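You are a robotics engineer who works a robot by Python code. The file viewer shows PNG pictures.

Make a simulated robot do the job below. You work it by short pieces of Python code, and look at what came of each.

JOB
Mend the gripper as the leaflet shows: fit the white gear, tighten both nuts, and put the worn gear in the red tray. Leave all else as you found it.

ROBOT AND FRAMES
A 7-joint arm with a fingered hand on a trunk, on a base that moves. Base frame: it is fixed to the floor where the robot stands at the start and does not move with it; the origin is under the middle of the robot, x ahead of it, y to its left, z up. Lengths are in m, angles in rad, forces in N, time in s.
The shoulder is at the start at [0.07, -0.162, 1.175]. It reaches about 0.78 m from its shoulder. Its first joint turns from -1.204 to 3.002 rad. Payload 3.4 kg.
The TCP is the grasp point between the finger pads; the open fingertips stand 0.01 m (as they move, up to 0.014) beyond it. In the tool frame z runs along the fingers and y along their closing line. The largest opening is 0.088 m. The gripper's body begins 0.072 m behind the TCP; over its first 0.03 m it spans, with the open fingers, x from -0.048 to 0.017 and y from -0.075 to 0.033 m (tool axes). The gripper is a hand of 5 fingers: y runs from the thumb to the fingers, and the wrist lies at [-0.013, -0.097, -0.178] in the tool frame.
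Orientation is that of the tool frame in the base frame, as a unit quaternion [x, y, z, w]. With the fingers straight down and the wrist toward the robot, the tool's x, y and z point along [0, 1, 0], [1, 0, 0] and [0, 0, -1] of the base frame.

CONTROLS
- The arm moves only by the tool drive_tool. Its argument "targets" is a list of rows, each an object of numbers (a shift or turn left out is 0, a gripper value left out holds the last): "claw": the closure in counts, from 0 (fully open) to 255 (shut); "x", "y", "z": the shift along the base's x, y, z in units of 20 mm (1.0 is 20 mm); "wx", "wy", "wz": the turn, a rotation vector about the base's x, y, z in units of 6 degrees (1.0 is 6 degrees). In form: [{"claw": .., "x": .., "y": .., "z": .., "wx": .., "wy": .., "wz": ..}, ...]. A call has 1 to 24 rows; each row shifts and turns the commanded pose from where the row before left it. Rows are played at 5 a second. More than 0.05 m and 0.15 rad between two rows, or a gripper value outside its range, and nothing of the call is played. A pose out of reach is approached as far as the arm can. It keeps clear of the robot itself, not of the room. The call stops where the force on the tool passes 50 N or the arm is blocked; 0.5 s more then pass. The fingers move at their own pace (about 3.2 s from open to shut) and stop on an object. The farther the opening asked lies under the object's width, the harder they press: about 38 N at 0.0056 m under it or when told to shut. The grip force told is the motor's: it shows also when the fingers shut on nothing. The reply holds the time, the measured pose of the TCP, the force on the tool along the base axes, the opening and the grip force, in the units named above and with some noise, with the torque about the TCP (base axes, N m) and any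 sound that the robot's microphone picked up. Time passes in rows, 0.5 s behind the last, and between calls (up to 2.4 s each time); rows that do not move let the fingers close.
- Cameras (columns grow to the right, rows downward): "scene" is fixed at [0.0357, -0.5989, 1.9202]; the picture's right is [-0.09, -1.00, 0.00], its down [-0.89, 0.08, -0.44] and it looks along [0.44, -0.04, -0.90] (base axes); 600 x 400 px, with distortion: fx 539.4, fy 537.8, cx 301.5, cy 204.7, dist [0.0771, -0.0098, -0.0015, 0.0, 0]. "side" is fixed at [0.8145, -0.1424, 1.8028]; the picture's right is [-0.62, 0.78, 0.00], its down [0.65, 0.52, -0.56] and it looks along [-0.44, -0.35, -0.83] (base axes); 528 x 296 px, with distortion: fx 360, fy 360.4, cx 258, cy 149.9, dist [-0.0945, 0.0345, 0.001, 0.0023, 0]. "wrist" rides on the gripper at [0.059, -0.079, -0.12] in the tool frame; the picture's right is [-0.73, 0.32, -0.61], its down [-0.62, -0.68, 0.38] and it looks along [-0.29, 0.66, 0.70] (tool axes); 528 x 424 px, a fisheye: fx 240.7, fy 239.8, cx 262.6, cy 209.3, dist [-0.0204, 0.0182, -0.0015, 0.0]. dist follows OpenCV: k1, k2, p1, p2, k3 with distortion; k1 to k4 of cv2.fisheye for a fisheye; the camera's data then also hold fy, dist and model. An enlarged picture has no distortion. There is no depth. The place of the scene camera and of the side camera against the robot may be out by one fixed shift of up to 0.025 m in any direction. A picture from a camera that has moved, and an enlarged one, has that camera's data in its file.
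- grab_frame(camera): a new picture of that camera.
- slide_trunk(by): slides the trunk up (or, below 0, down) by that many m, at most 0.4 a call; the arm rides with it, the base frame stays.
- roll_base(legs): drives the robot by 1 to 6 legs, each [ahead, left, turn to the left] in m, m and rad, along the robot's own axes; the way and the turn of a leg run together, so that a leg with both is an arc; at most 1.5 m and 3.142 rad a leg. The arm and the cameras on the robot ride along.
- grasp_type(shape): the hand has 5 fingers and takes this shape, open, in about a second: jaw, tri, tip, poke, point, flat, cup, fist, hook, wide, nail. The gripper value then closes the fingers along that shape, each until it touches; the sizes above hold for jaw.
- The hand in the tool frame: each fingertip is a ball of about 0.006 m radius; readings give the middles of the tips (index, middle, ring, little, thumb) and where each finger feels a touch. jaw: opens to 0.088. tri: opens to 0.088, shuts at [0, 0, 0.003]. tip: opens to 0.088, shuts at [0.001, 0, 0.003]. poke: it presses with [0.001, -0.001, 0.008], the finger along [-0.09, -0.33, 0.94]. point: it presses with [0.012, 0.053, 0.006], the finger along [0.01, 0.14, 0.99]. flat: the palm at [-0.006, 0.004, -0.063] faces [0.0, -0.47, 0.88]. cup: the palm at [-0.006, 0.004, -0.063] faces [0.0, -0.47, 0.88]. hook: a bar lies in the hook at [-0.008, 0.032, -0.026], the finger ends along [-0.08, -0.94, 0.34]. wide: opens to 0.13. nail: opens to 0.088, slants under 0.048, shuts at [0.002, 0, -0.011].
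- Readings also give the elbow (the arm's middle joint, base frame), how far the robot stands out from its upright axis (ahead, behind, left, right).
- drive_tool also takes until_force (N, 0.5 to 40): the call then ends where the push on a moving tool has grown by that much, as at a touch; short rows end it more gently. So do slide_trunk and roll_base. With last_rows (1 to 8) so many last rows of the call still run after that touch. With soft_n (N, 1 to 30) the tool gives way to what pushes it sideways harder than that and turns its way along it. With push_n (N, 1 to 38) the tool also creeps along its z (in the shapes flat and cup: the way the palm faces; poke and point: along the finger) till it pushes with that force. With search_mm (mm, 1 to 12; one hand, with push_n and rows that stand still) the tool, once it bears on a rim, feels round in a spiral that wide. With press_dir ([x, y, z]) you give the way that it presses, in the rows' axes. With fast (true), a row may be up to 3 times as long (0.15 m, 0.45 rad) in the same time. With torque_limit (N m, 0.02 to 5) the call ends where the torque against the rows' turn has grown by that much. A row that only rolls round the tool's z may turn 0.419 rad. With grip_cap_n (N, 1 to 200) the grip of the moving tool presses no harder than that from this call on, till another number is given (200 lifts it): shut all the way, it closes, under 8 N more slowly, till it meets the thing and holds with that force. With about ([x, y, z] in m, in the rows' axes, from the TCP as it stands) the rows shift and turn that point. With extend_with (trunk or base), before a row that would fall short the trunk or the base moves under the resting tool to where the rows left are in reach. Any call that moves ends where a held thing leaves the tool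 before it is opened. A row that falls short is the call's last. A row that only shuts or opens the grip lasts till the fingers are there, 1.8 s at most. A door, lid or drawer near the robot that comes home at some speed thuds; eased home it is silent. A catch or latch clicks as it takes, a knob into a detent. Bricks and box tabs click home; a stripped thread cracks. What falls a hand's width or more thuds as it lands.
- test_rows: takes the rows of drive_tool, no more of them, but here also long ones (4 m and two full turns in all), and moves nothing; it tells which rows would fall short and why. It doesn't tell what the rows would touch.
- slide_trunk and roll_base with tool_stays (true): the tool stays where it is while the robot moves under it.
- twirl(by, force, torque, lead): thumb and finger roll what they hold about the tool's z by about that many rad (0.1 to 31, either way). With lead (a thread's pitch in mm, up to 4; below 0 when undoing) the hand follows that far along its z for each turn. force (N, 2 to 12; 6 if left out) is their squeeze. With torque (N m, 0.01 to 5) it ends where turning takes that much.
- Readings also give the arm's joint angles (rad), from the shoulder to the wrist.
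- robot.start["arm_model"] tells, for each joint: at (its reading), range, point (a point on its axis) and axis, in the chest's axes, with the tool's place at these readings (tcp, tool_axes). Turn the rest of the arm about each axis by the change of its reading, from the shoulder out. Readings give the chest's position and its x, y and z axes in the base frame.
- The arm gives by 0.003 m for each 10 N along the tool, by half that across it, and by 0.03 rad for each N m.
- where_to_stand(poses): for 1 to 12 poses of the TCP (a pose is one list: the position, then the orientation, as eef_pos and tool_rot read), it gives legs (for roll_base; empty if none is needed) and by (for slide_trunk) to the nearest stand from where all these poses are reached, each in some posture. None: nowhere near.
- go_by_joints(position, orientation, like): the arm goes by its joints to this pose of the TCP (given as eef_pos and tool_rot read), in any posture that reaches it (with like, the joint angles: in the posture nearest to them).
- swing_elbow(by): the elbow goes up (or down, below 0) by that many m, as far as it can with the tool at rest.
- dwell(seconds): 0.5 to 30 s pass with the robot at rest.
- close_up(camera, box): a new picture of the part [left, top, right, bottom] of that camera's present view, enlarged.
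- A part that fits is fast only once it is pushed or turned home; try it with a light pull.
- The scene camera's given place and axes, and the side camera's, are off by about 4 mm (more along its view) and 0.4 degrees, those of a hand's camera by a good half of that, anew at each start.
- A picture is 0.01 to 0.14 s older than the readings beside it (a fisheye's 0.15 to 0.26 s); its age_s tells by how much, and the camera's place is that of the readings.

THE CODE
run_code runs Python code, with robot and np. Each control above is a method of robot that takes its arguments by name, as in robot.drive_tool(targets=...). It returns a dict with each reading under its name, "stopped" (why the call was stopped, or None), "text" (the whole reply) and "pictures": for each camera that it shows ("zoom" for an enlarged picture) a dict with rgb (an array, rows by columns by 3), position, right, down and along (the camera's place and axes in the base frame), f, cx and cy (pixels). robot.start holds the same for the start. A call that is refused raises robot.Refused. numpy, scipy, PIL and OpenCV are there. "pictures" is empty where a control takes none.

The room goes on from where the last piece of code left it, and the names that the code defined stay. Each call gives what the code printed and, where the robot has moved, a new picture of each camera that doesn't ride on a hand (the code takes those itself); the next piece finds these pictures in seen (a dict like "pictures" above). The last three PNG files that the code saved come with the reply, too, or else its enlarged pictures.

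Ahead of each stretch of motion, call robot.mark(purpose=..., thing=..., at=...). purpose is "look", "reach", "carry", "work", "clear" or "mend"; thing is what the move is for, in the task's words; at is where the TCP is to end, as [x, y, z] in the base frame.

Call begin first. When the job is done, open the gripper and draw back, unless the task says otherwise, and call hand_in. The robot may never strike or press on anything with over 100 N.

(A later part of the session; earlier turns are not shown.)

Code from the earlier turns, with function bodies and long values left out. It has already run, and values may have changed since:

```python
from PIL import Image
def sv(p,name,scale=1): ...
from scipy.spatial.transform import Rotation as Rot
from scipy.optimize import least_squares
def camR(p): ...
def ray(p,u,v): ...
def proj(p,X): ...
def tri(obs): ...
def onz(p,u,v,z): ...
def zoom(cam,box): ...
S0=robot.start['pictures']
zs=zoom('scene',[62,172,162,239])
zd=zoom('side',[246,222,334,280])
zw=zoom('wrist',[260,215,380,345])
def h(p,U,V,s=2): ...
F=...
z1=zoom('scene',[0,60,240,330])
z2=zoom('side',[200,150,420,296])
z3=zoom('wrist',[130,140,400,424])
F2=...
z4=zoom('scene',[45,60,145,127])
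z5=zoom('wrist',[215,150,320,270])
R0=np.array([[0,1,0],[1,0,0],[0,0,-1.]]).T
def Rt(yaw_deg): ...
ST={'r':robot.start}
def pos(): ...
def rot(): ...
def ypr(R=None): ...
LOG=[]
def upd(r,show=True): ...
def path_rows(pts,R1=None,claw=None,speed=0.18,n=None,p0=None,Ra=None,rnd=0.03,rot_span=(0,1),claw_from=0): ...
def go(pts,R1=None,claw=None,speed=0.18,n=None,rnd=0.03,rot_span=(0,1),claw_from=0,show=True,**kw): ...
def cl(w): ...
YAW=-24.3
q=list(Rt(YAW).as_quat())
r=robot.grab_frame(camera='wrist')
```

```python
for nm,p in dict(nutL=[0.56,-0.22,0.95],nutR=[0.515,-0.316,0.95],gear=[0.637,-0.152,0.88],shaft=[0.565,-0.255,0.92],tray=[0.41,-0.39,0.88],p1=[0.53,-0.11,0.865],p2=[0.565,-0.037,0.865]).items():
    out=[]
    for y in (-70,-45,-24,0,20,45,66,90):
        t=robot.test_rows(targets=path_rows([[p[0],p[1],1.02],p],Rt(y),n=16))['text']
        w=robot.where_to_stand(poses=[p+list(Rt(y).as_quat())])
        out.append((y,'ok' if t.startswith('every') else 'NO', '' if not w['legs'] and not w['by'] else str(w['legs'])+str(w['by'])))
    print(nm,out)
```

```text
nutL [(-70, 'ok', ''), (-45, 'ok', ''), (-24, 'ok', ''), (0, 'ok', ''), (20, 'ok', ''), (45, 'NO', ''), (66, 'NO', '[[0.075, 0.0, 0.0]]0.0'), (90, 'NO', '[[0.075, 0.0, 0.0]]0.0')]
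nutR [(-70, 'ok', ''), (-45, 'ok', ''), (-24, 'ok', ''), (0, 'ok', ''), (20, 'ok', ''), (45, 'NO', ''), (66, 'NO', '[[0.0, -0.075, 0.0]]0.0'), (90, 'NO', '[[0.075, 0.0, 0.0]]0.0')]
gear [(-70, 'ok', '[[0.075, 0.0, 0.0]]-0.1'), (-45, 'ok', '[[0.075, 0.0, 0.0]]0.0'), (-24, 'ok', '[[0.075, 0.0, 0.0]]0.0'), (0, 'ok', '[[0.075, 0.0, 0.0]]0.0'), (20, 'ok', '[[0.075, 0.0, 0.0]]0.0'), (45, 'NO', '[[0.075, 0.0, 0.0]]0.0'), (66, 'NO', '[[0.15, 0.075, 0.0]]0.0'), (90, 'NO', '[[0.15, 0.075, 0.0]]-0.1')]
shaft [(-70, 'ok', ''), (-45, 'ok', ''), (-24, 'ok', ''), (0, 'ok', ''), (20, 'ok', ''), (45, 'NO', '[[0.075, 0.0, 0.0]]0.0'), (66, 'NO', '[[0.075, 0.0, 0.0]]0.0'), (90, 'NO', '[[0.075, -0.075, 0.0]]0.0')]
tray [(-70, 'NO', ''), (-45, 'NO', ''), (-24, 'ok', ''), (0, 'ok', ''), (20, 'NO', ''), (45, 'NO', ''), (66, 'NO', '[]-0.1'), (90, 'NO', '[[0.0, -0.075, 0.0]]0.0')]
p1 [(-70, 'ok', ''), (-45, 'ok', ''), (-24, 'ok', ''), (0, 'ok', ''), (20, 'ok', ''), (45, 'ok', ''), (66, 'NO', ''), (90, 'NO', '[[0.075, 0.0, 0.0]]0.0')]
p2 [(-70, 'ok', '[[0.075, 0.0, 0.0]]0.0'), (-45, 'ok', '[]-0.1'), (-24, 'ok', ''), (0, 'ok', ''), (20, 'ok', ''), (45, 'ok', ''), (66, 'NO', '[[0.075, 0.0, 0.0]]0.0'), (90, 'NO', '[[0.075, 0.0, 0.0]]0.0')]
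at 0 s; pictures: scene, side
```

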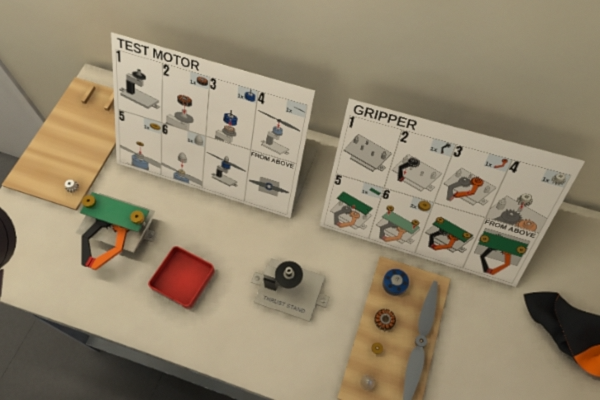

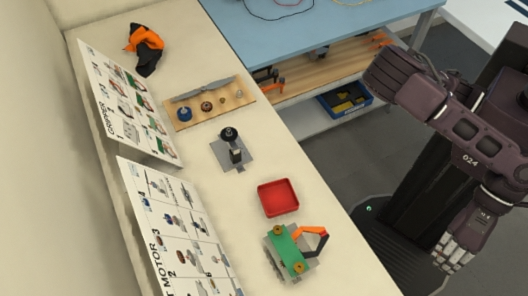

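```python
W={}   # wrist pictures with poses
W['start']=dict(z=zw,z5=z5,z3=z3,pos=pos(),rot=rot())
robot.mark(purpose='reach',thing='left nut',at=[0.558,-0.220,0.95])
upd(robot.grasp_type(shape='tip'))
go([[0.55,-0.21,1.04],[0.558,-0.220,0.995]],Rt(YAW),claw=cl(0.046),rnd=0.05,speed=0.22)
def snap(name):
    p=robot.grab_frame(camera='wrist')['pictures']['wrist']; W[name]=dict(full=p,pos=pos(),rot=rot(),tips=np.array(ST['r']['fingertips'])); return p
sv(snap('n1'),'a.png',2)
```

```text
t: 0.9
eef_pos: [0.3949, 0.0155, 1.1244]
tool_rot: [0.708, 0.706, -0.001, -0.001]
wrist_force: [0.1, 0.2, 0.1]
torque: [-0.03, -0.02, 0.01]
opening: 0.086
grasp_force: 0.0
shape: tip
fingertips: [[0.0015, 0.048, 0.0018], [-0.0077, -0.0024, -0.0362], [-0.021, -0.0058, -0.0418], [-0.0312, -0.0068, -0.0474], [0.0001, -0.0502, 0.0013]]
joint angles: [2.262, 0.386, -1.758, 2.213, -1.639, 1.41, -1.312]
elbow: [0.3033, -0.2521, 1.3606]
trunk travel left (down, up): [-0.661, 0.279]
robot x, y, heading: [0.001, -0.0035, -0.004]
stands out: [0.451, 0.261, 0.261, 0.315]
chest position: [0.0009, -0.0023, 1.1746]
chest axes: [[1.0, 0.0, -0.0006], [0.0, 1.0, 0.0011], [0.0006, -0.0011, 1.0]]
ypr [-0.1621  0.1621 -0.0002]
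t: 4.5
eef_pos: [0.5572, -0.2181, 0.9964]
tool_rot: [0.84, 0.543, 0.0, -0.001]
wrist_force: [-0.5, -0.3, 0.1]
torque: [-0.02, -0.02, 0.02]
opening: 0.0449
grasp_force: 0.0
shape: tip
fingertips: [[0.0, 0.0288, 0.0032], [-0.009, -0.0032, -0.0393], [-0.0213, -0.0064, -0.0472], [-0.03, -0.0066, -0.0522], [0.0001, -0.0301, 0.0014]]
joint angles: [2.033, 0.78, -2.225, 1.834, -2.023, 1.124, -1.527]
elbow: [0.2872, -0.3616, 1.2649]
joints allow a turn about the tool's z of: [1.047, -0.873]
trunk travel left (down, up): [-0.661, 0.279]
robot x, y, heading: [0.001, -0.0035, -0.004]
stands out: [0.603, 0.261, 0.261, 0.441]
chest position: [0.0013, -0.0021, 1.1754]
chest axes: [[1.0, 0.0, -0.0008], [0.0, 1.0, 0.0018], [0.0008, -0.0018, 1.0]]
ypr [-24.2404   0.0962   0.0622]
at 5 s; pictures: scene, side, a.png
```

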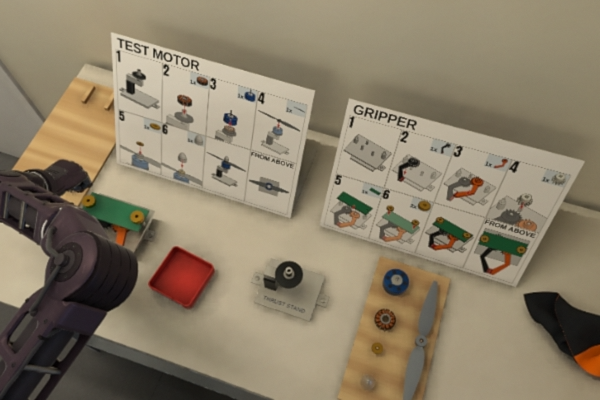

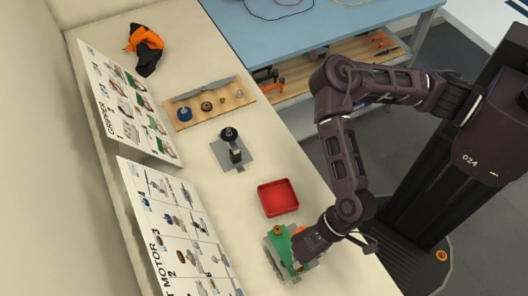

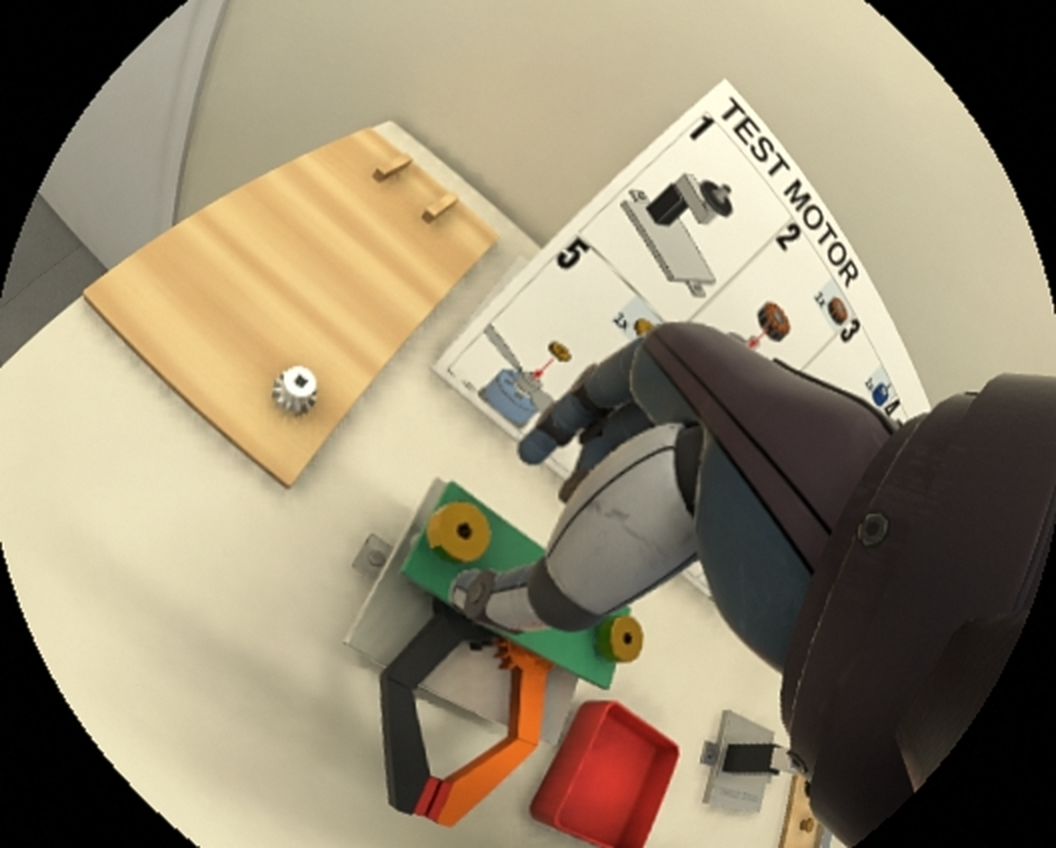

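```python
a1=zoom('wrist',[185,205,290,310]); a2=zoom('wrist',[255,280,345,370]); a3=zoom('wrist',[105,165,190,250])
for z,n in((a1,'a'),(a2,'b'),(a3,'c')):
    print({k:v for k,v in z.items() if k!='rgb'},z['rgb'].shape); sv(z,n+'.png',2)
print(ST['r']['eef_pos'],ST['r']['tool_rot'])
print(rot().inv().apply(a1['position']-pos()), rot().inv().as_matrix()@camR(a1))
print(W['start']['rot'].inv().apply(zw['position']-W['start']['pos']), W['start']['rot'].inv().as_matrix()@camR(zw))
print(proj(a1,pos()+rot().apply(np.array(ST['r']['fingertips'])))*2+.5)
```

```text
{'position': array([ 0.509 , -0.1311,  1.1172]), 'right': array([-0.0047, -0.7958,  0.6055]), 'down': array([-0.8775, -0.2871, -0.3841]), 'along': array([ 0.4795, -0.5332, -0.697 ]), 'f': 1088.1, 'cx': 392.6, 'cy': 19.9, 'age_s': 0.216} (528, 528, 3)
{'position': array([ 0.509 , -0.1311,  1.1172]), 'right': array([-0.0047, -0.7958,  0.6055]), 'down': array([-0.8775, -0.2871, -0.3841]), 'along': array([ 0.4795, -0.5332, -0.697 ]), 'f': 982.9, 'cx': 71.2, 'cy': -299.3, 'age_s': 0.216} (528, 528, 3)
{'position': array([ 0.509 , -0.1311,  1.1172]), 'right': array([-0.0047, -0.7958,  0.6055]), 'down': array([-0.8775, -0.2871, -0.3841]), 'along': array([ 0.4795, -0.5332, -0.697 ]), 'f': 1115.5, 'cx': 875.8, 'cy': 274.1, 'age_s': 0.216} (528, 528, 3)
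[0.5572, -0.2181, 0.9964] [0.84, 0.543, 0.0, -0.001]
[ 0.0597 -0.0799 -0.1206] [[-0.7269 -0.6225 -0.29  ]
 [ 0.3214 -0.6816  0.6573]
 [-0.6069  0.3846  0.6956]]
[ 0.059  -0.0781 -0.1213] [[-0.7256 -0.6254 -0.2869]
 [ 0.327  -0.6803  0.656 ]
 [-0.6055  0.3822  0.6981]]
[[ 825.227   173.2045]
 [1218.3792  413.3716]
 [1457.6937  546.0775]
 [1629.8152  615.4546]
 [ 547.8878  848.3391]]
at 5 s; pictures: a.png, b.png, c.png
```

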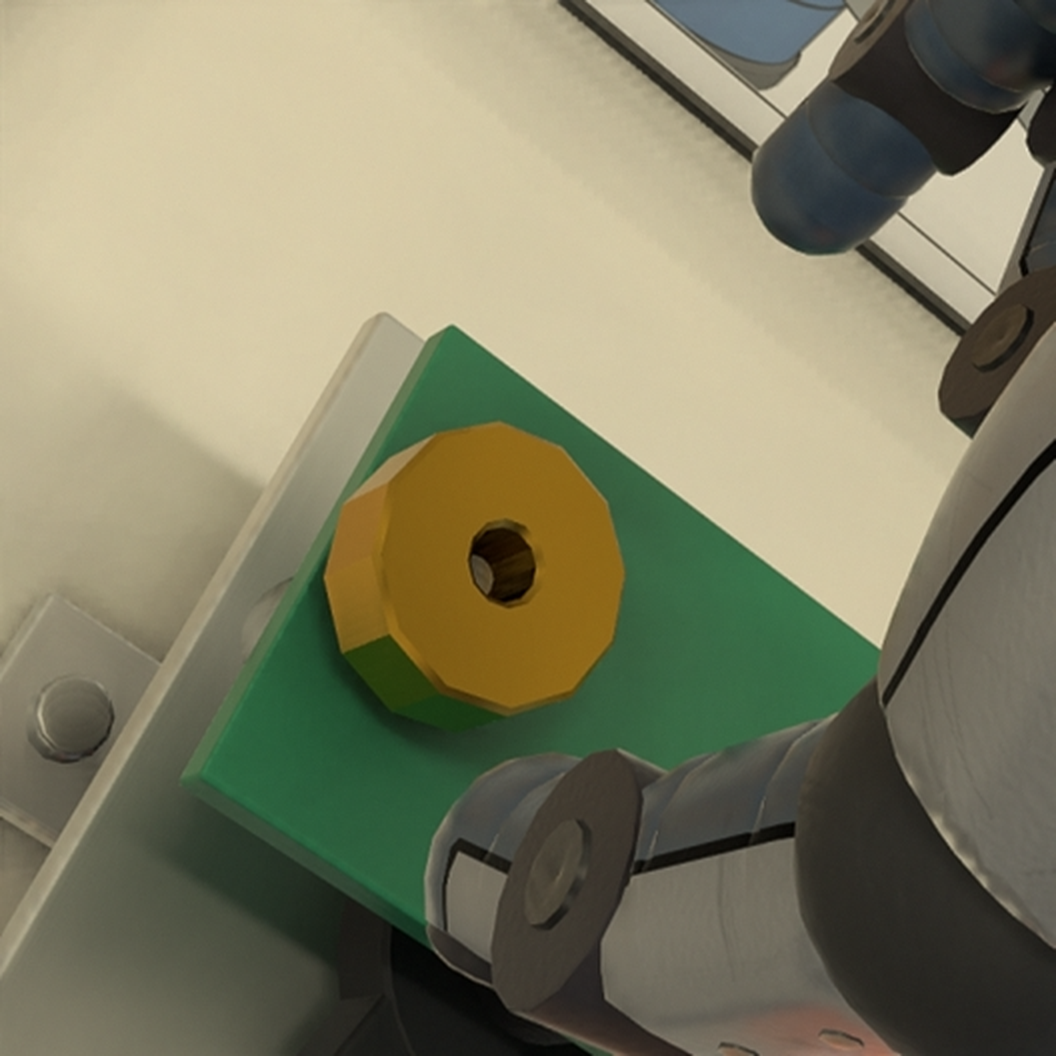

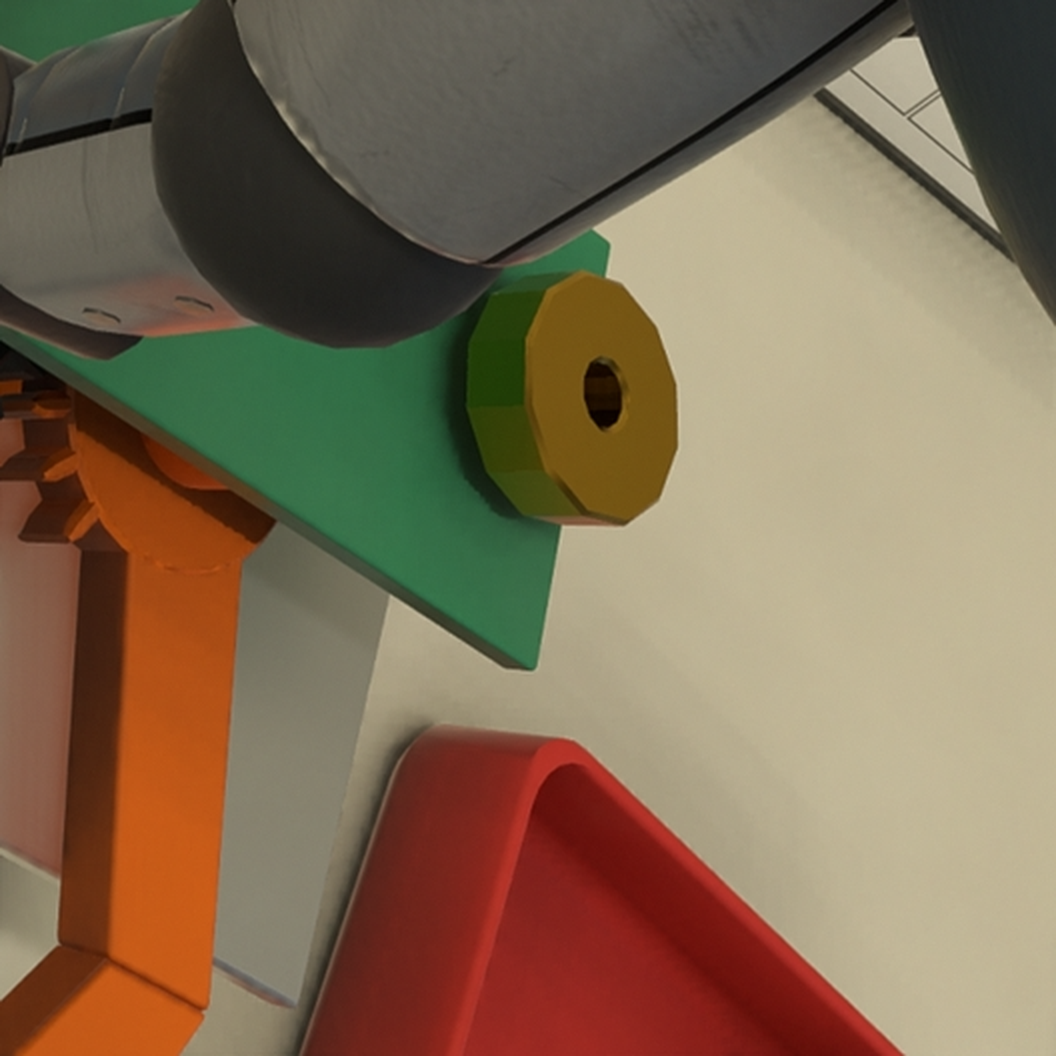

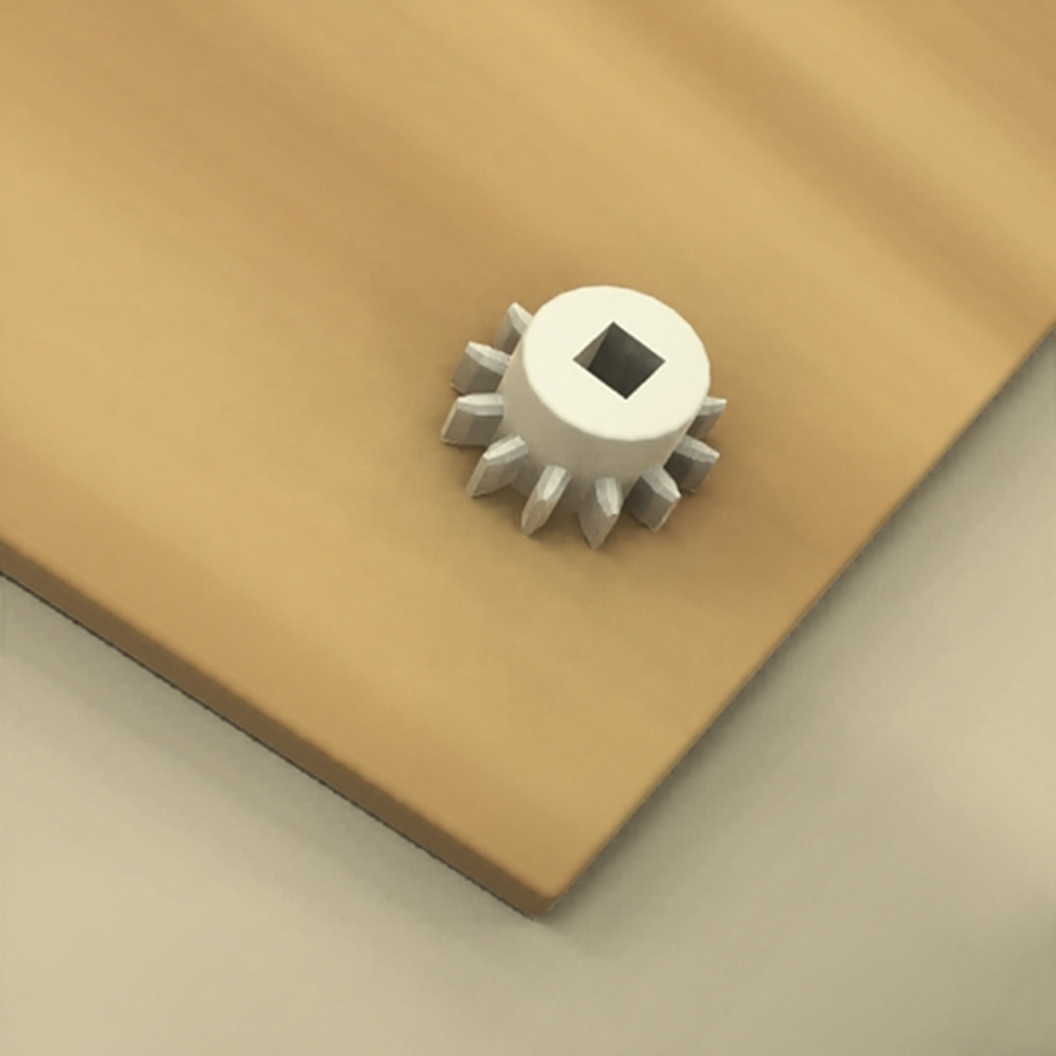

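```python
OBS=[] # (name, camkey, pic,u,v)
def add(name,key,o): OBS.append((name,key)+tuple(o))
def keyof(p):
    if abs(p['position'][2]-1.9202)<1e-3: return 'scene'
    if abs(p['position'][2]-1.8028)<1e-3: return 'side'
    return 'w%.4f_%.4f_%.4f'%tuple(p['position'])
def ob(name,p,U,V,s=2): add(name,keyof(p),h(p,U,V,s))
for k,o in list(F.items())+[(k,F2[k]) for k in('standBL','standbolt','standFL')]:
    for x in o: add(k,keyof(x[0]),x)
ob('nutL',a1,506,562);ob('cBL',a1,453,324);ob('cFL',a1,194,778);ob('nutR',a2,606,394);ob('cFR',a2,535,669);ob('cBR',a2,611,242);ob('gear',a3,619,360)
ob('pFR',a2,297,1005)
ob('bFR',a3,553,899);ob('bFR',zs,181,441)
ob('bFL',z1,49,368);ob('bFL',z5,240,370);ob('bBL',z4,371,208);ob('bBL',z5,823,104)
ob('tBL',z4,490,51);ob('tBL',z5,863,80)
def bundle(extra=None,verbose=True):
    names=sorted({o[0] for o in OBS}); keys=sorted({o[1] for o in OBS})
    X0={n:tri([o[2:] for o in OBS if o[0]==n])[0] for n in names}
    def unpack(x):
        X={n:x[3*i:3*i+3] for i,n in enumerate(names)}; b=3*len(names)
        C={k:x[b+6*i:b+6*i+6] for i,k in enumerate(keys)}; b+=6*len(keys)
        C['mount']=x[b:b+6]; C['shift']=x[b+6:b+9]; return X,C
    def res(x):
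        X,C=unpack(x); r=[]
        for n,k,p,u,v in OBS:
            r+=list((proj(fix(p,C),X[n])[0]-[u,v])/0.8)
        for k in keys:
            if k in('scene','side'): r+=list(C[k][:3]/0.004)+list(C[k][3:]/0.005)
            else: r+=list(C[k][:3]/0.0003)+list(C[k][3:]/0.001)
        r+=list(C['mount'][:3]/0.0015)+list(C['mount'][3:]/0.003)+list(C['shift']/0.012)
        if extra: r+=list(extra(X,C))
        return np.array(r)
    x0=np.r_[np.concatenate([X0[n] for n in names]),np.zeros(6*len(keys)+9)]
    s=least_squares(res,x0,x_scale=0.001); X,C=unpack(s.x)
    sd=np.sqrt(np.diag(np.linalg.inv(s.jac.T@s.jac)))
    if verbose:
        for i,n in enumerate(names): print(n,X[n],'+-',sd[3*i:3*i+3])
        for k in C: print(k,C[k])
        rr=s.fun[:2*len(OBS)].reshape(-1,2)*0.8
        print('rms',np.sqrt((rr**2).mean()),[(o[0],o[1],r.round(1)) for o,r in zip(OBS,rr) if np.abs(r).max()>1.5])
    return X,C
def fix(p,C=None):
    C=C or CAL; k=keyof(p); q=dict(p); R=camR(p); P=np.array(p['position'],float)
    if k in('scene','side'): P=P+C['shift']
    else:
        P=P+R@C['mount'][:3]; R=R@Rot.from_rotvec(C['mount'][3:]).as_matrix()
    if k in C: P=P+C[k][:3]; R=Rot.from_rotvec(C[k][3:]).as_matrix()@R
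    q.update(position=P,right=R[:,0],down=R[:,1],along=R[:,2]); return q
def level(X,C): return [(X[a][2]-X[b][2])/0.0003 for a,b in(('cFL','cFR'),('cFL','cBL'),('cBL','cBR'),('pFL','pBR'),('pFL','pFR'),('bFL','bFR'),('bFL','bBL'))]
X,CAL=bundle(level)
```

```text
bBL [ 0.9535 -0.1343  0.8603] +- [0.0026 0.0019 0.0021]
bFL [ 0.6646 -0.0041  0.8603] +- [0.0019 0.0016 0.0021]
bFR [ 0.5912 -0.1657  0.8603] +- [0.0016 0.0014 0.0021]
cBL [ 0.5876 -0.226   0.9377] +- [0.0016 0.0014 0.0017]
cBR [ 0.5353 -0.3412  0.9377] +- [0.0015 0.0014 0.0017]
cFL [ 0.5427 -0.2053  0.9375] +- [0.0015 0.0013 0.0017]
cFR [ 0.4906 -0.321   0.9376] +- [0.0014 0.0013 0.0017]
gear [ 0.6442 -0.1554  0.8819] +- [0.0018 0.0014 0.002 ]
nutL [ 0.5609 -0.2256  0.9516] +- [0.0015 0.0013 0.0017]
nutR [ 0.5174 -0.3213  0.9518] +- [0.0014 0.0013 0.0017]
pBR [ 0.5461 -0.3457  0.9125] +- [0.0015 0.0014 0.0018]
pFL [ 0.5113 -0.1916  0.9125] +- [0.0015 0.0013 0.0018]
pFR [ 0.4594 -0.3062  0.9125] +- [0.0014 0.0013 0.0018]
standBL [ 0.4376 -0.5802  0.8566] +- [0.0018 0.002  0.003 ]
standFL [ 0.3482 -0.5379  0.8564] +- [0.0016 0.0019 0.0024]
standbolt [ 0.3991 -0.5457  0.8566] +- [0.0016 0.0019 0.0025]
tBL [ 1.002  -0.1519  0.851 ] +- [0.0028 0.002  0.0024]
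scene [ 0.0031  0.0017  0.0024 -0.0021  0.0031 -0.0042]
side [-0.0032 -0.0022 -0.0021  0.0002 -0.0009  0.0003]
w0.3173_0.0748_1.2459 [-0.      0.      0.     -0.0001 -0.0005 -0.0002]
w0.5090_-0.1311_1.1172 [ 0.      0.     -0.      0.0005  0.0002  0.0002]
mount [-0.0005 -0.0002 -0.0002  0.0016 -0.0007  0.0012]
shift [-0.0004 -0.0045  0.003 ]
rms 0.3578672207332891 []
at 5 s; pictures: none, as the robot has not moved
```

```python
from PIL import ImageDraw
def tips_w(): return pos()+rot().apply(np.array(ST['r']['fingertips']))
def zat(cam,P,half=None):
    base=S0[cam] if cam!='wrist' else robot.grab_frame(camera='wrist')['pictures']['wrist']
    u,v=proj(fix(base),P)[0]; H,Wd=base['rgb'].shape[:2]
    hw={'scene':50,'side':44,'wrist':50}[cam] if half is None else half
    hh=hw*{'scene':400/600,'side':296/528,'wrist':1}[cam]
    u=np.clip(u,hw,Wd-hw); v=np.clip(v,hh,H-hh)
    return zoom(cam,[u-hw,v-hh,u+hw,v+hh])
def overlay(p,name,pts=(),balls=(),circles=(),lines=(),s=2):
    im=Image.fromarray(p['rgb']).resize((p['rgb'].shape[1]*s,p['rgb'].shape[0]*s),Image.LANCZOS); d=ImageDraw.Draw(im); q=fix(p)
    P=lambda X:(proj(q,X)+.5)*s-.5
    for X_ in pts:
        u,v=P(X_)[0]; d.line([u-6,v,u+6,v],fill='red'); d.line([u,v-6,u,v+6],fill='red')
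    for X_ in balls:
        dv=X_-q['position']; dv/=np.linalg.norm(dv); a=np.cross(dv,[0,0,1.]); a/=np.linalg.norm(a); b=np.cross(dv,a)
        t=np.linspace(0,2*np.pi,40)[:,None]; d.line([tuple(x) for x in P(X_+0.006*(np.cos(t)*a+np.sin(t)*b))],fill='cyan')
    for X_,r_ in circles:
        t=np.linspace(0,2*np.pi,60); d.line([tuple(x) for x in P(np.array(X_)+r_*np.stack([np.cos(t),np.sin(t),0*t],1))],fill='magenta')
    for L in lines: d.line([tuple(x) for x in P(np.array(L))],fill='yellow')
    im.save(name)
T=tips_w()
b1=zat('scene',(T[0]+X['nutL'])/2); b2=zat('side',(T[0]+X['nutL'])/2)
for p,n in((b1,'a'),(b2,'b'),(a1,'c')): overlay(p,n+'.png',pts=[X['nutL']],balls=[T[0],T[4]],circles=[(X['nutL'],0.013),(X['nutL']-[0,0,0.010],0.013)])
```

```text
at 5 s; pictures: a.png, b.png, c.png
```

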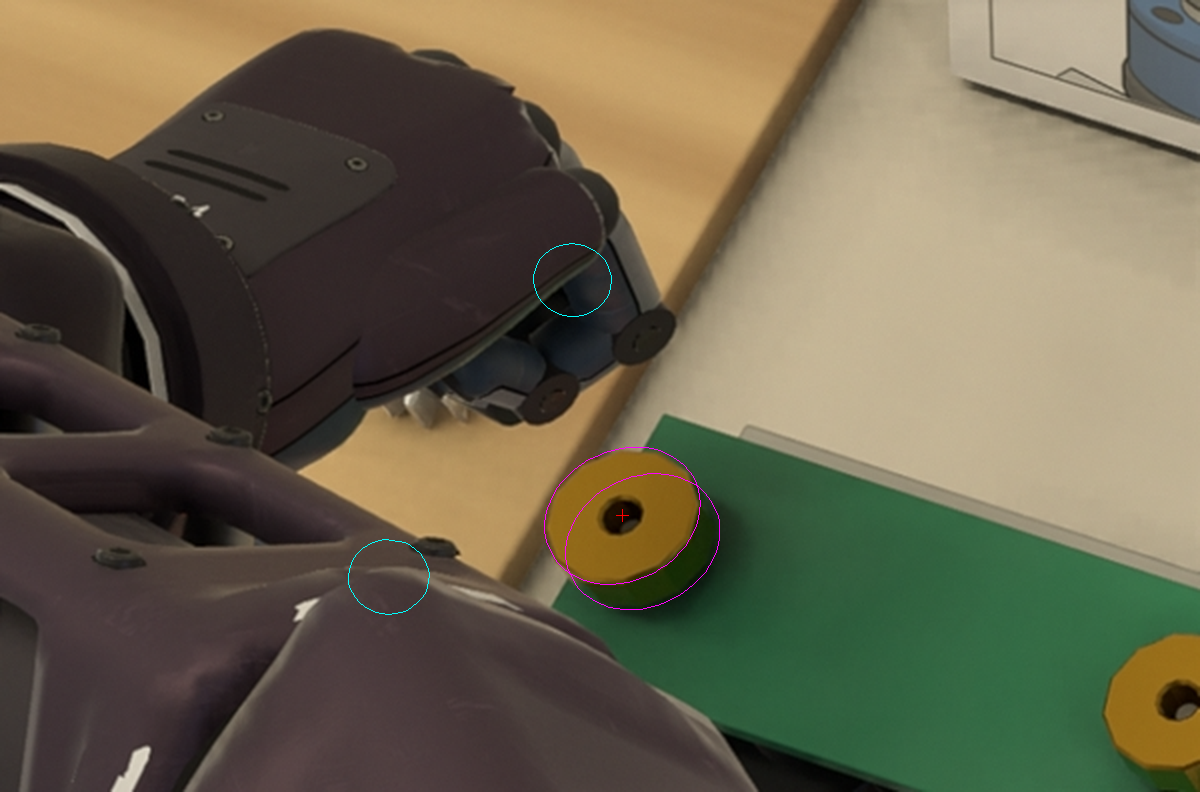

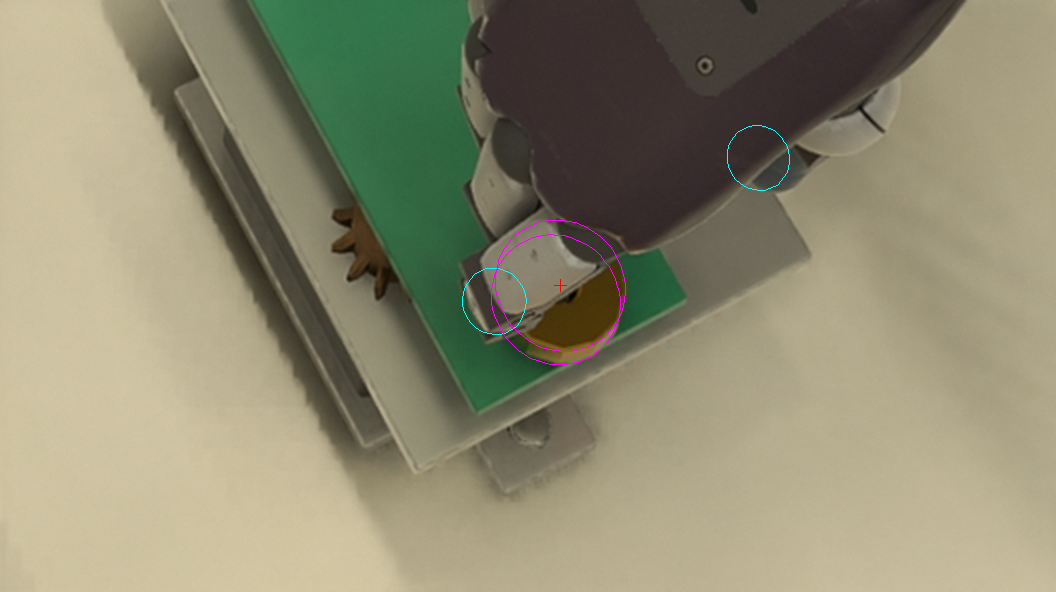

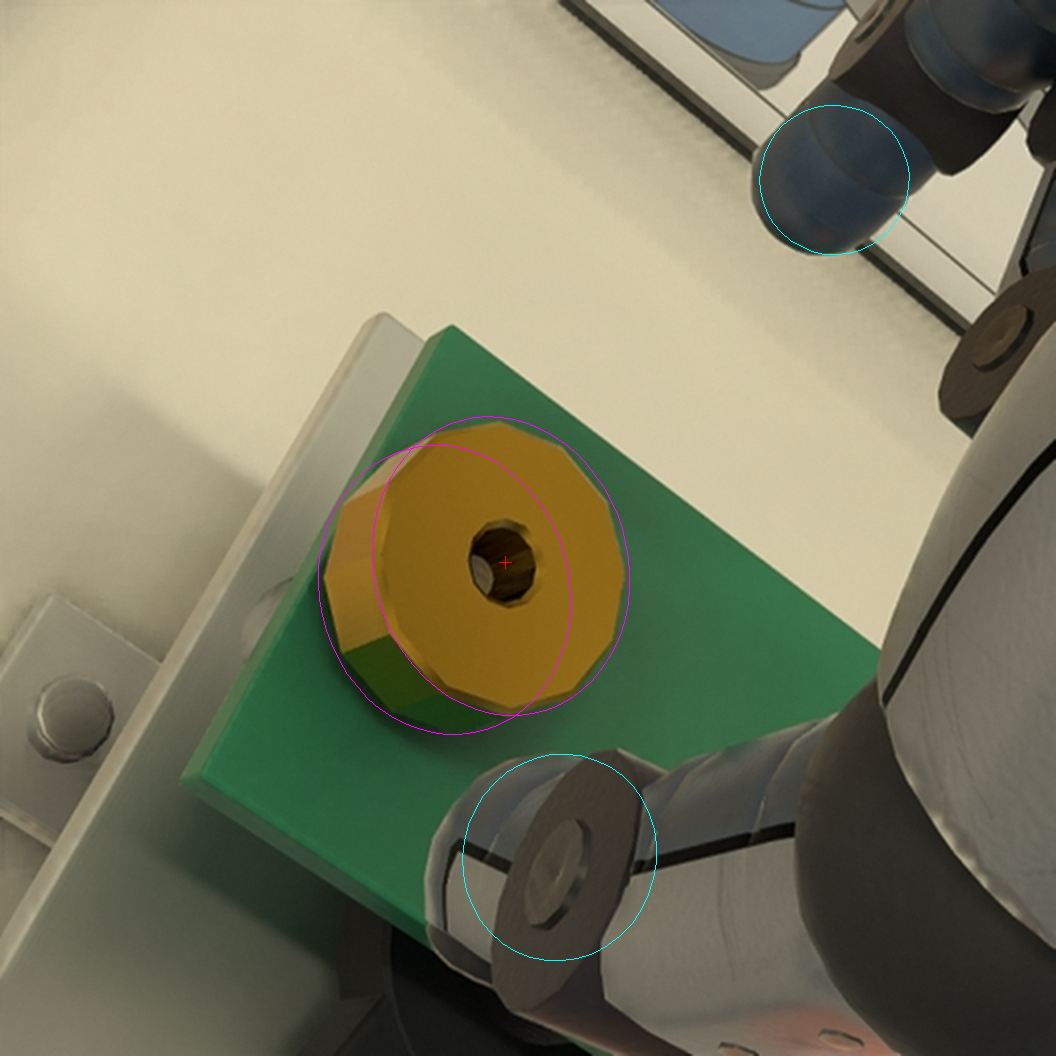

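```python
E1=np.array([np.cos(np.radians(YAW)),np.sin(np.radians(YAW)),0]);E2=np.array([-E1[1],E1[0],0]);EZ=np.array([0,0,1.])
def brief(r):
    skip=('elbow','trunk travel','robot x','stands out','chest','shape','joints allow')
    print(' | '.join(l for l in r['text'].split('\n') if not l.startswith(skip)),'| ypr',ypr().round(2))
def upd(r,show=True):
    if 'eef_pos' in r: ST['r']=r
    LOG.append({k:v for k,v in r.items() if k!='pictures'})
    if show: brief(r)
    return r
gL=np.array([0.5611,-0.2262,0.9492])
robot.mark(purpose='reach',thing='left nut',at=list(gL))
go([gL+[0,0,0.022],gL],Rt(YAW),claw=cl(0.038),speed=0.06)
def look(name,P=None,circles=(),pts=(),lines=(),half=50,fn='c.png'):
    T=tips_w(); P=pos() if P is None else P
    z=zat('wrist',P,half); W[name]=dict(z=z,pos=pos(),rot=rot(),tips=np.array(ST['r']['fingertips']))
    overlay(z,fn,pts=pts,balls=[T[0],T[4]],circles=circles,lines=lines)
    print('cam in tool',rot().inv().apply(z['position']-pos())); return z
z=look('gL',circles=[(X['nutL'],0.0125)],pts=[X['nutL'],X['cBL'],X['cFL']])
```

```text
t: 6.6 | eef_pos: [0.5624, -0.227, 0.9472] | tool_rot: [0.84, 0.543, 0.0, -0.001] | wrist_force: [0.1, -0.6, 0.0] | torque: [-0.01, 0.02, 0.02] | opening: 0.038 | grasp_force: 0.0 | fingertips: [[-0.0001, 0.0244, 0.0029], [-0.0084, -0.0028, -0.0403], [-0.0201, -0.0061, -0.0456], [-0.0313, -0.0067, -0.0523], [0.0001, -0.025, 0.0018]] | joint angles: [1.887, 0.796, -2.192, 1.792, -2.145, 1.087, -1.496] | ypr [-24.24   0.1    0.06]
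cam in tool [ 0.06   -0.0795 -0.1233]
at 7 s; pictures: scene, side, c.png
```

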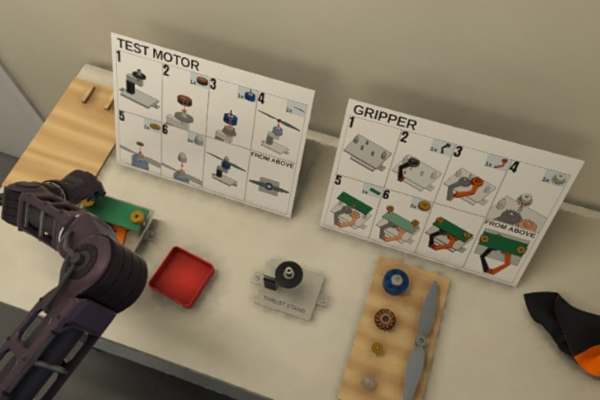

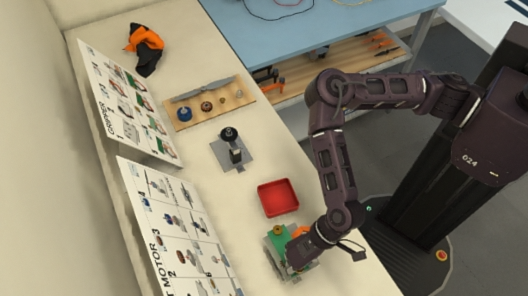

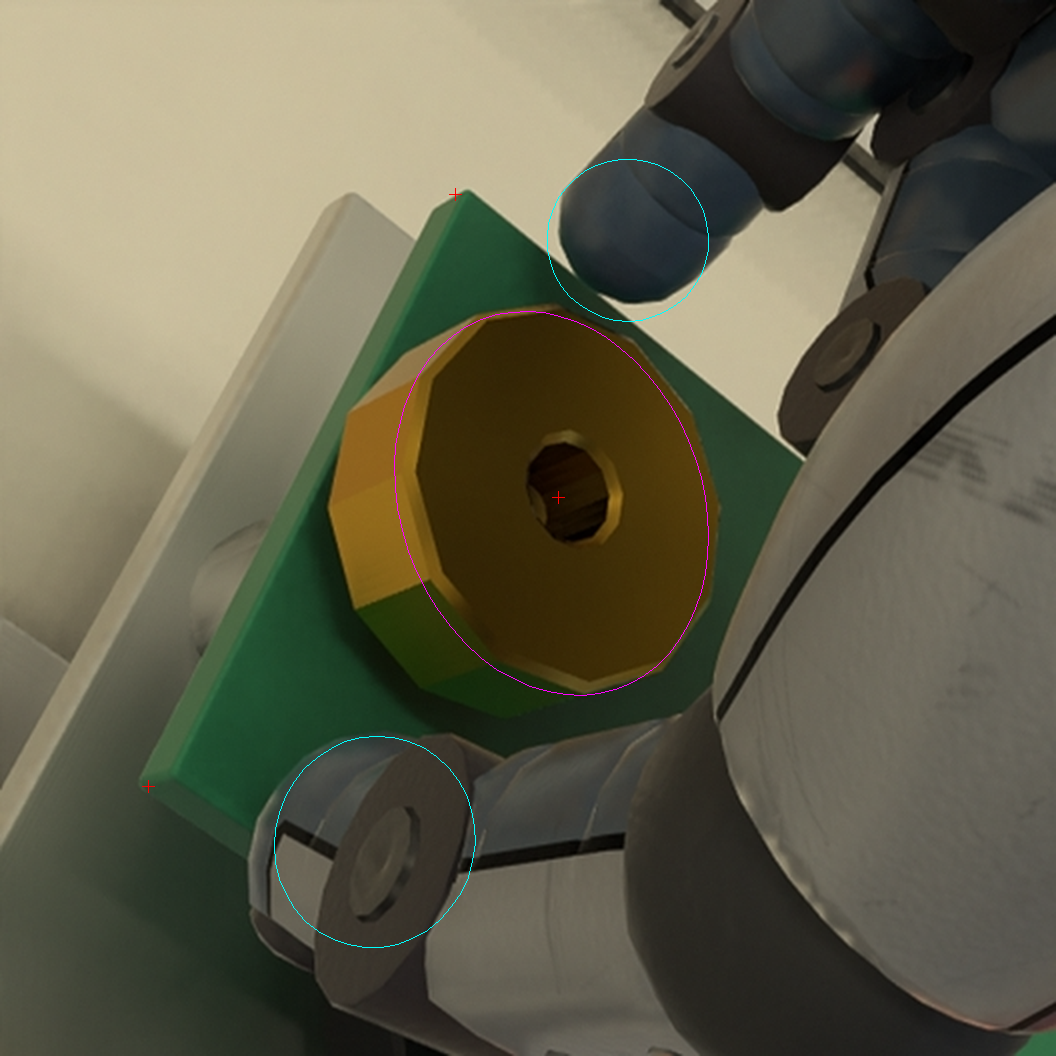

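```python
for i in range(4):
    p=robot.grab_frame(camera='wrist')['pictures']['wrist']; print(p['position'],p['right'],p['along'],p['age_s'])
print(z['position'])
r=robot.test_rows(targets=[{'x':0}]); print(r)
print({k:v for k,v in ST['r'].items() if k not in('pictures','text')}); print(ST['r']['pictures'].keys())
z=look('gL2',circles=[(X['nutL'],0.0125)],pts=[X['nutL'],X['cBL'],X['cFL']])
T=tips_w()
b1=zat('scene',X['nutL']); b2=zat('side',X['nutL'])
for p,n in((b1,'a'),(b2,'b')): overlay(p,n+'.png',pts=[X['nutL']],balls=[T[0],T[4]],circles=[(X['nutL'],0.0125)])
```

```text
[ 0.5147 -0.1399  1.0707] [-0.0032 -0.796   0.6053] [ 0.478  -0.5328 -0.6982] 0.23
[ 0.5147 -0.1399  1.0707] [-0.0032 -0.796   0.6053] [ 0.478  -0.5328 -0.6982] 0.23
[ 0.5147 -0.1399  1.0707] [-0.0032 -0.796   0.6053] [ 0.478  -0.5328 -0.6982] 0.23
[ 0.5147 -0.1399  1.0707] [-0.0032 -0.796   0.6053] [ 0.478  -0.5328 -0.6982] 0.23
[ 0.5147 -0.1399  1.0707]
{'stopped': None, 'text': 'every row is in reach\nfingertips at the last pose, as now bent (base frame): [[0.585, -0.237, 0.945], [0.556, -0.233, 0.988], [0.548, -0.243, 0.994], [0.543, -0.252, 1.0], [0.538, -0.216, 0.946]]', 'every row is in reach': '', 'fingertips at the last pose, as now bent (base frame)': [[0.585, -0.237, 0.945], [0.556, -0.233, 0.988], [0.548, -0.243, 0.994], [0.543, -0.252, 1.0], [0.538, -0.216, 0.946]], 'pictures': {}}
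{'stopped': None, 't': 6.6, 'eef_pos': [0.5624, -0.227, 0.9472], 'tool_rot': [0.84, 0.543, 0.0, -0.001], 'wrist_force': [0.1, -0.6, 0.0], 'torque': [-0.01, 0.02, 0.02], 'opening': 0.038, 'grasp_force': 0.0, 'shape': 'tip', 'fingertips': [[-0.0001, 0.0244, 0.0029], [-0.0084, -0.0028, -0.0403], [-0.0201, -0.0061, -0.0456], [-0.0313, -0.0067, -0.0523], [0.0001, -0.025, 0.0018]], 'joint angles': [1.887, 0.796, -2.192, 1.792, -2.145, 1.087, -1.496], 'elbow': [0.2949, -0.3678, 1.2299], "joints allow a turn about the tool's z of": [1.222, -0.698], 'trunk travel left (down, up)': [-0.661, 0.279], 'robot x, y, heading': [0.001, -0.0035, -0.004], 'stands out': [0.606, 0.261, 0.261, 0.444], 'chest position': [0.0009, -0.0006, 1.1738], 'chest axes': [[1.0, 0.0, -0.0009], [0.0, 1.0, 0.0018], [0.0009, -0.0018, 1.0]]}
dict_keys([])
cam in tool [ 0.06   -0.0795 -0.1233]
at 7 s; pictures: scene, side, c.png, a.png, b.png
```

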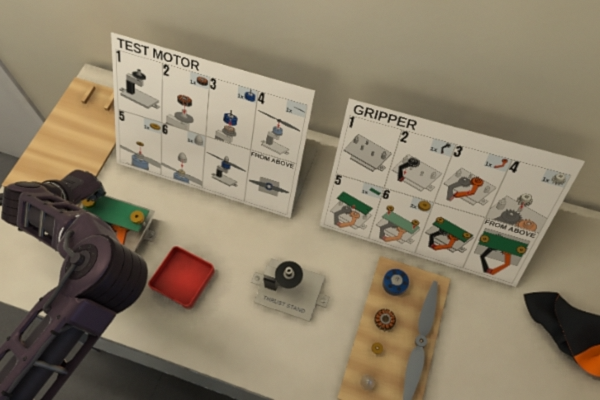

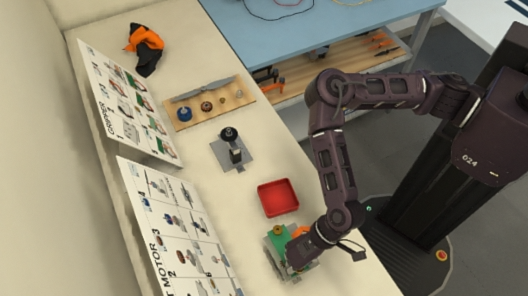

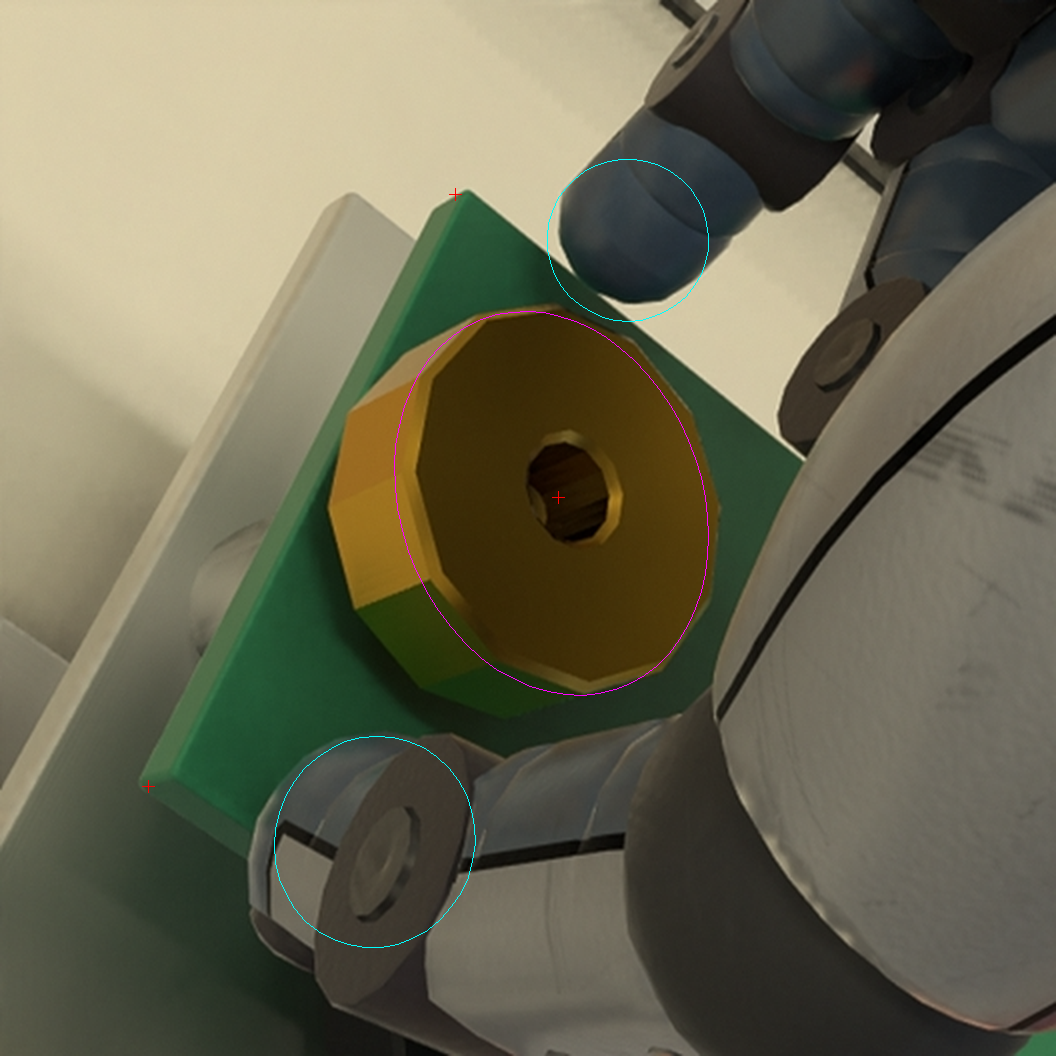

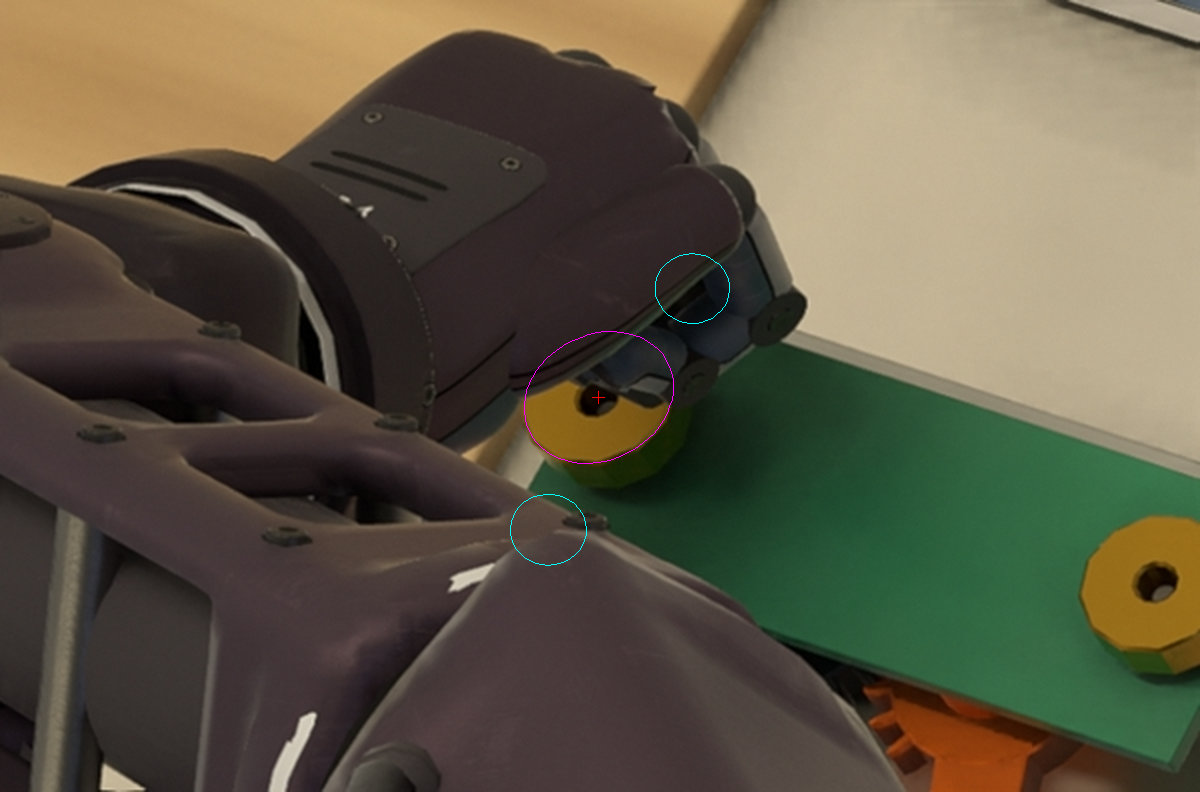

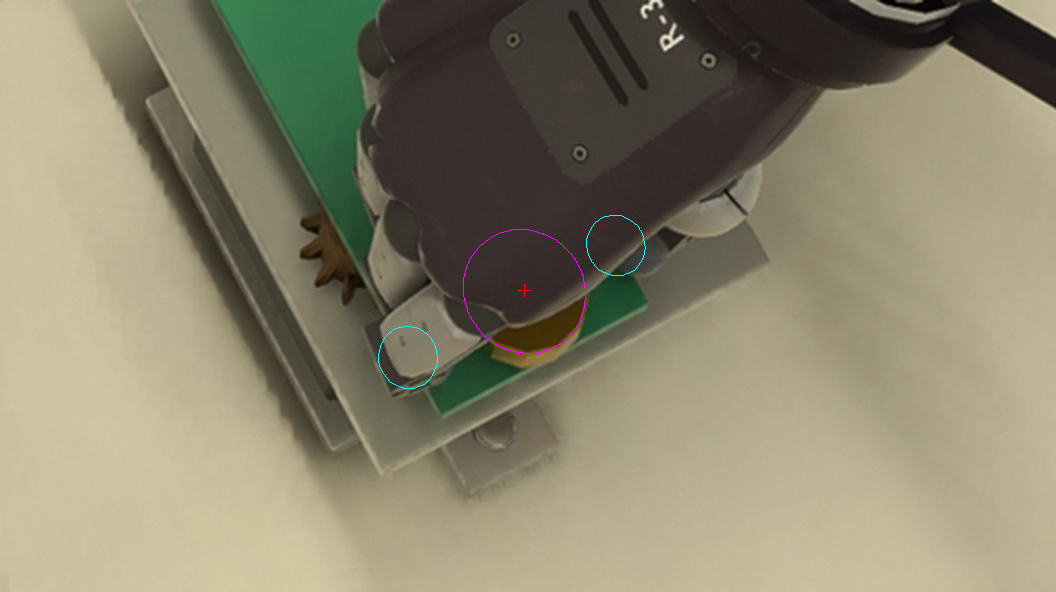

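```python
AM=robot.start['arm_model']
def fk(q):
    R=np.eye(3); t=np.zeros(3)
    for i in range(7):
        a=np.array(AM['axis'][i]); a=a/np.linalg.norm(a); p=np.array(AM['point'][i]); Ri=Rot.from_rotvec(a*(q[i]-AM['at'][i])).as_matrix()
        t=t+R@(p-Ri@p); R=R@Ri
    return R@np.array(AM['tcp'])+t, R@np.array(AM['tool_axes']).T
for L in [robot.start]+LOG:
    p,R=fk(L['joint angles']); A=np.array(L['chest axes']).T
    print(L['eef_pos'],A@p+[0.001,-0.002,1.1746],L['chest position'],ypr(Rot.from_matrix(A@R)))
zg=W['gL2']['z']; print({k:v for k,v in zg.items() if k!='rgb'})
def crop(p,U,V,half,name,s=2,k=5):
    im=Image.fromarray(p['rgb']).resize((p['rgb'].shape[1]*s,p['rgb'].shape[0]*s),Image.LANCZOS).crop((U-half,V-half,U+half,V+half)).resize((2*half*k,2*half*k),Image.LANCZOS); im.save(name)
ob('nutL',zg,575,488);ob('cBL',zg,468,189);ob('cFL',zg,176,781)
ob('pBL',zg,355,193);ob('pBL',a1,386,312);ob('pBL',zs,448,248)
```

```text
[0.3952, 0.0156, 1.1246] [0.3953 0.0159 1.1241] [0.0009, -0.0023, 1.1746] [-0.1032  0.0885 -0.0084]
[0.3949, 0.0155, 1.1244] [0.3951 0.0159 1.1239] [0.0009, -0.0023, 1.1746] [-0.0709 -0.0012  0.0069]
[0.5572, -0.2181, 0.9964] [ 0.5565 -0.2167  0.9964] [0.0013, -0.0021, 1.1754] [-24.3158   0.1198   0.1011]
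[0.5624, -0.227, 0.9472] [ 0.5618 -0.2254  0.9495] [0.0009, -0.0006, 1.1738] [-24.2573   0.059    0.0468]
{'position': array([ 0.5147, -0.1399,  1.0707]), 'right': array([-0.0032, -0.796 ,  0.6053]), 'down': array([-0.8784, -0.2871, -0.3822]), 'along': array([ 0.478 , -0.5328, -0.6982]), 'f': 1169.1, 'cx': 305.3, 'cy': 16.3, 'age_s': 0.23}
at 7 s; pictures: none, as the robot has not moved
```

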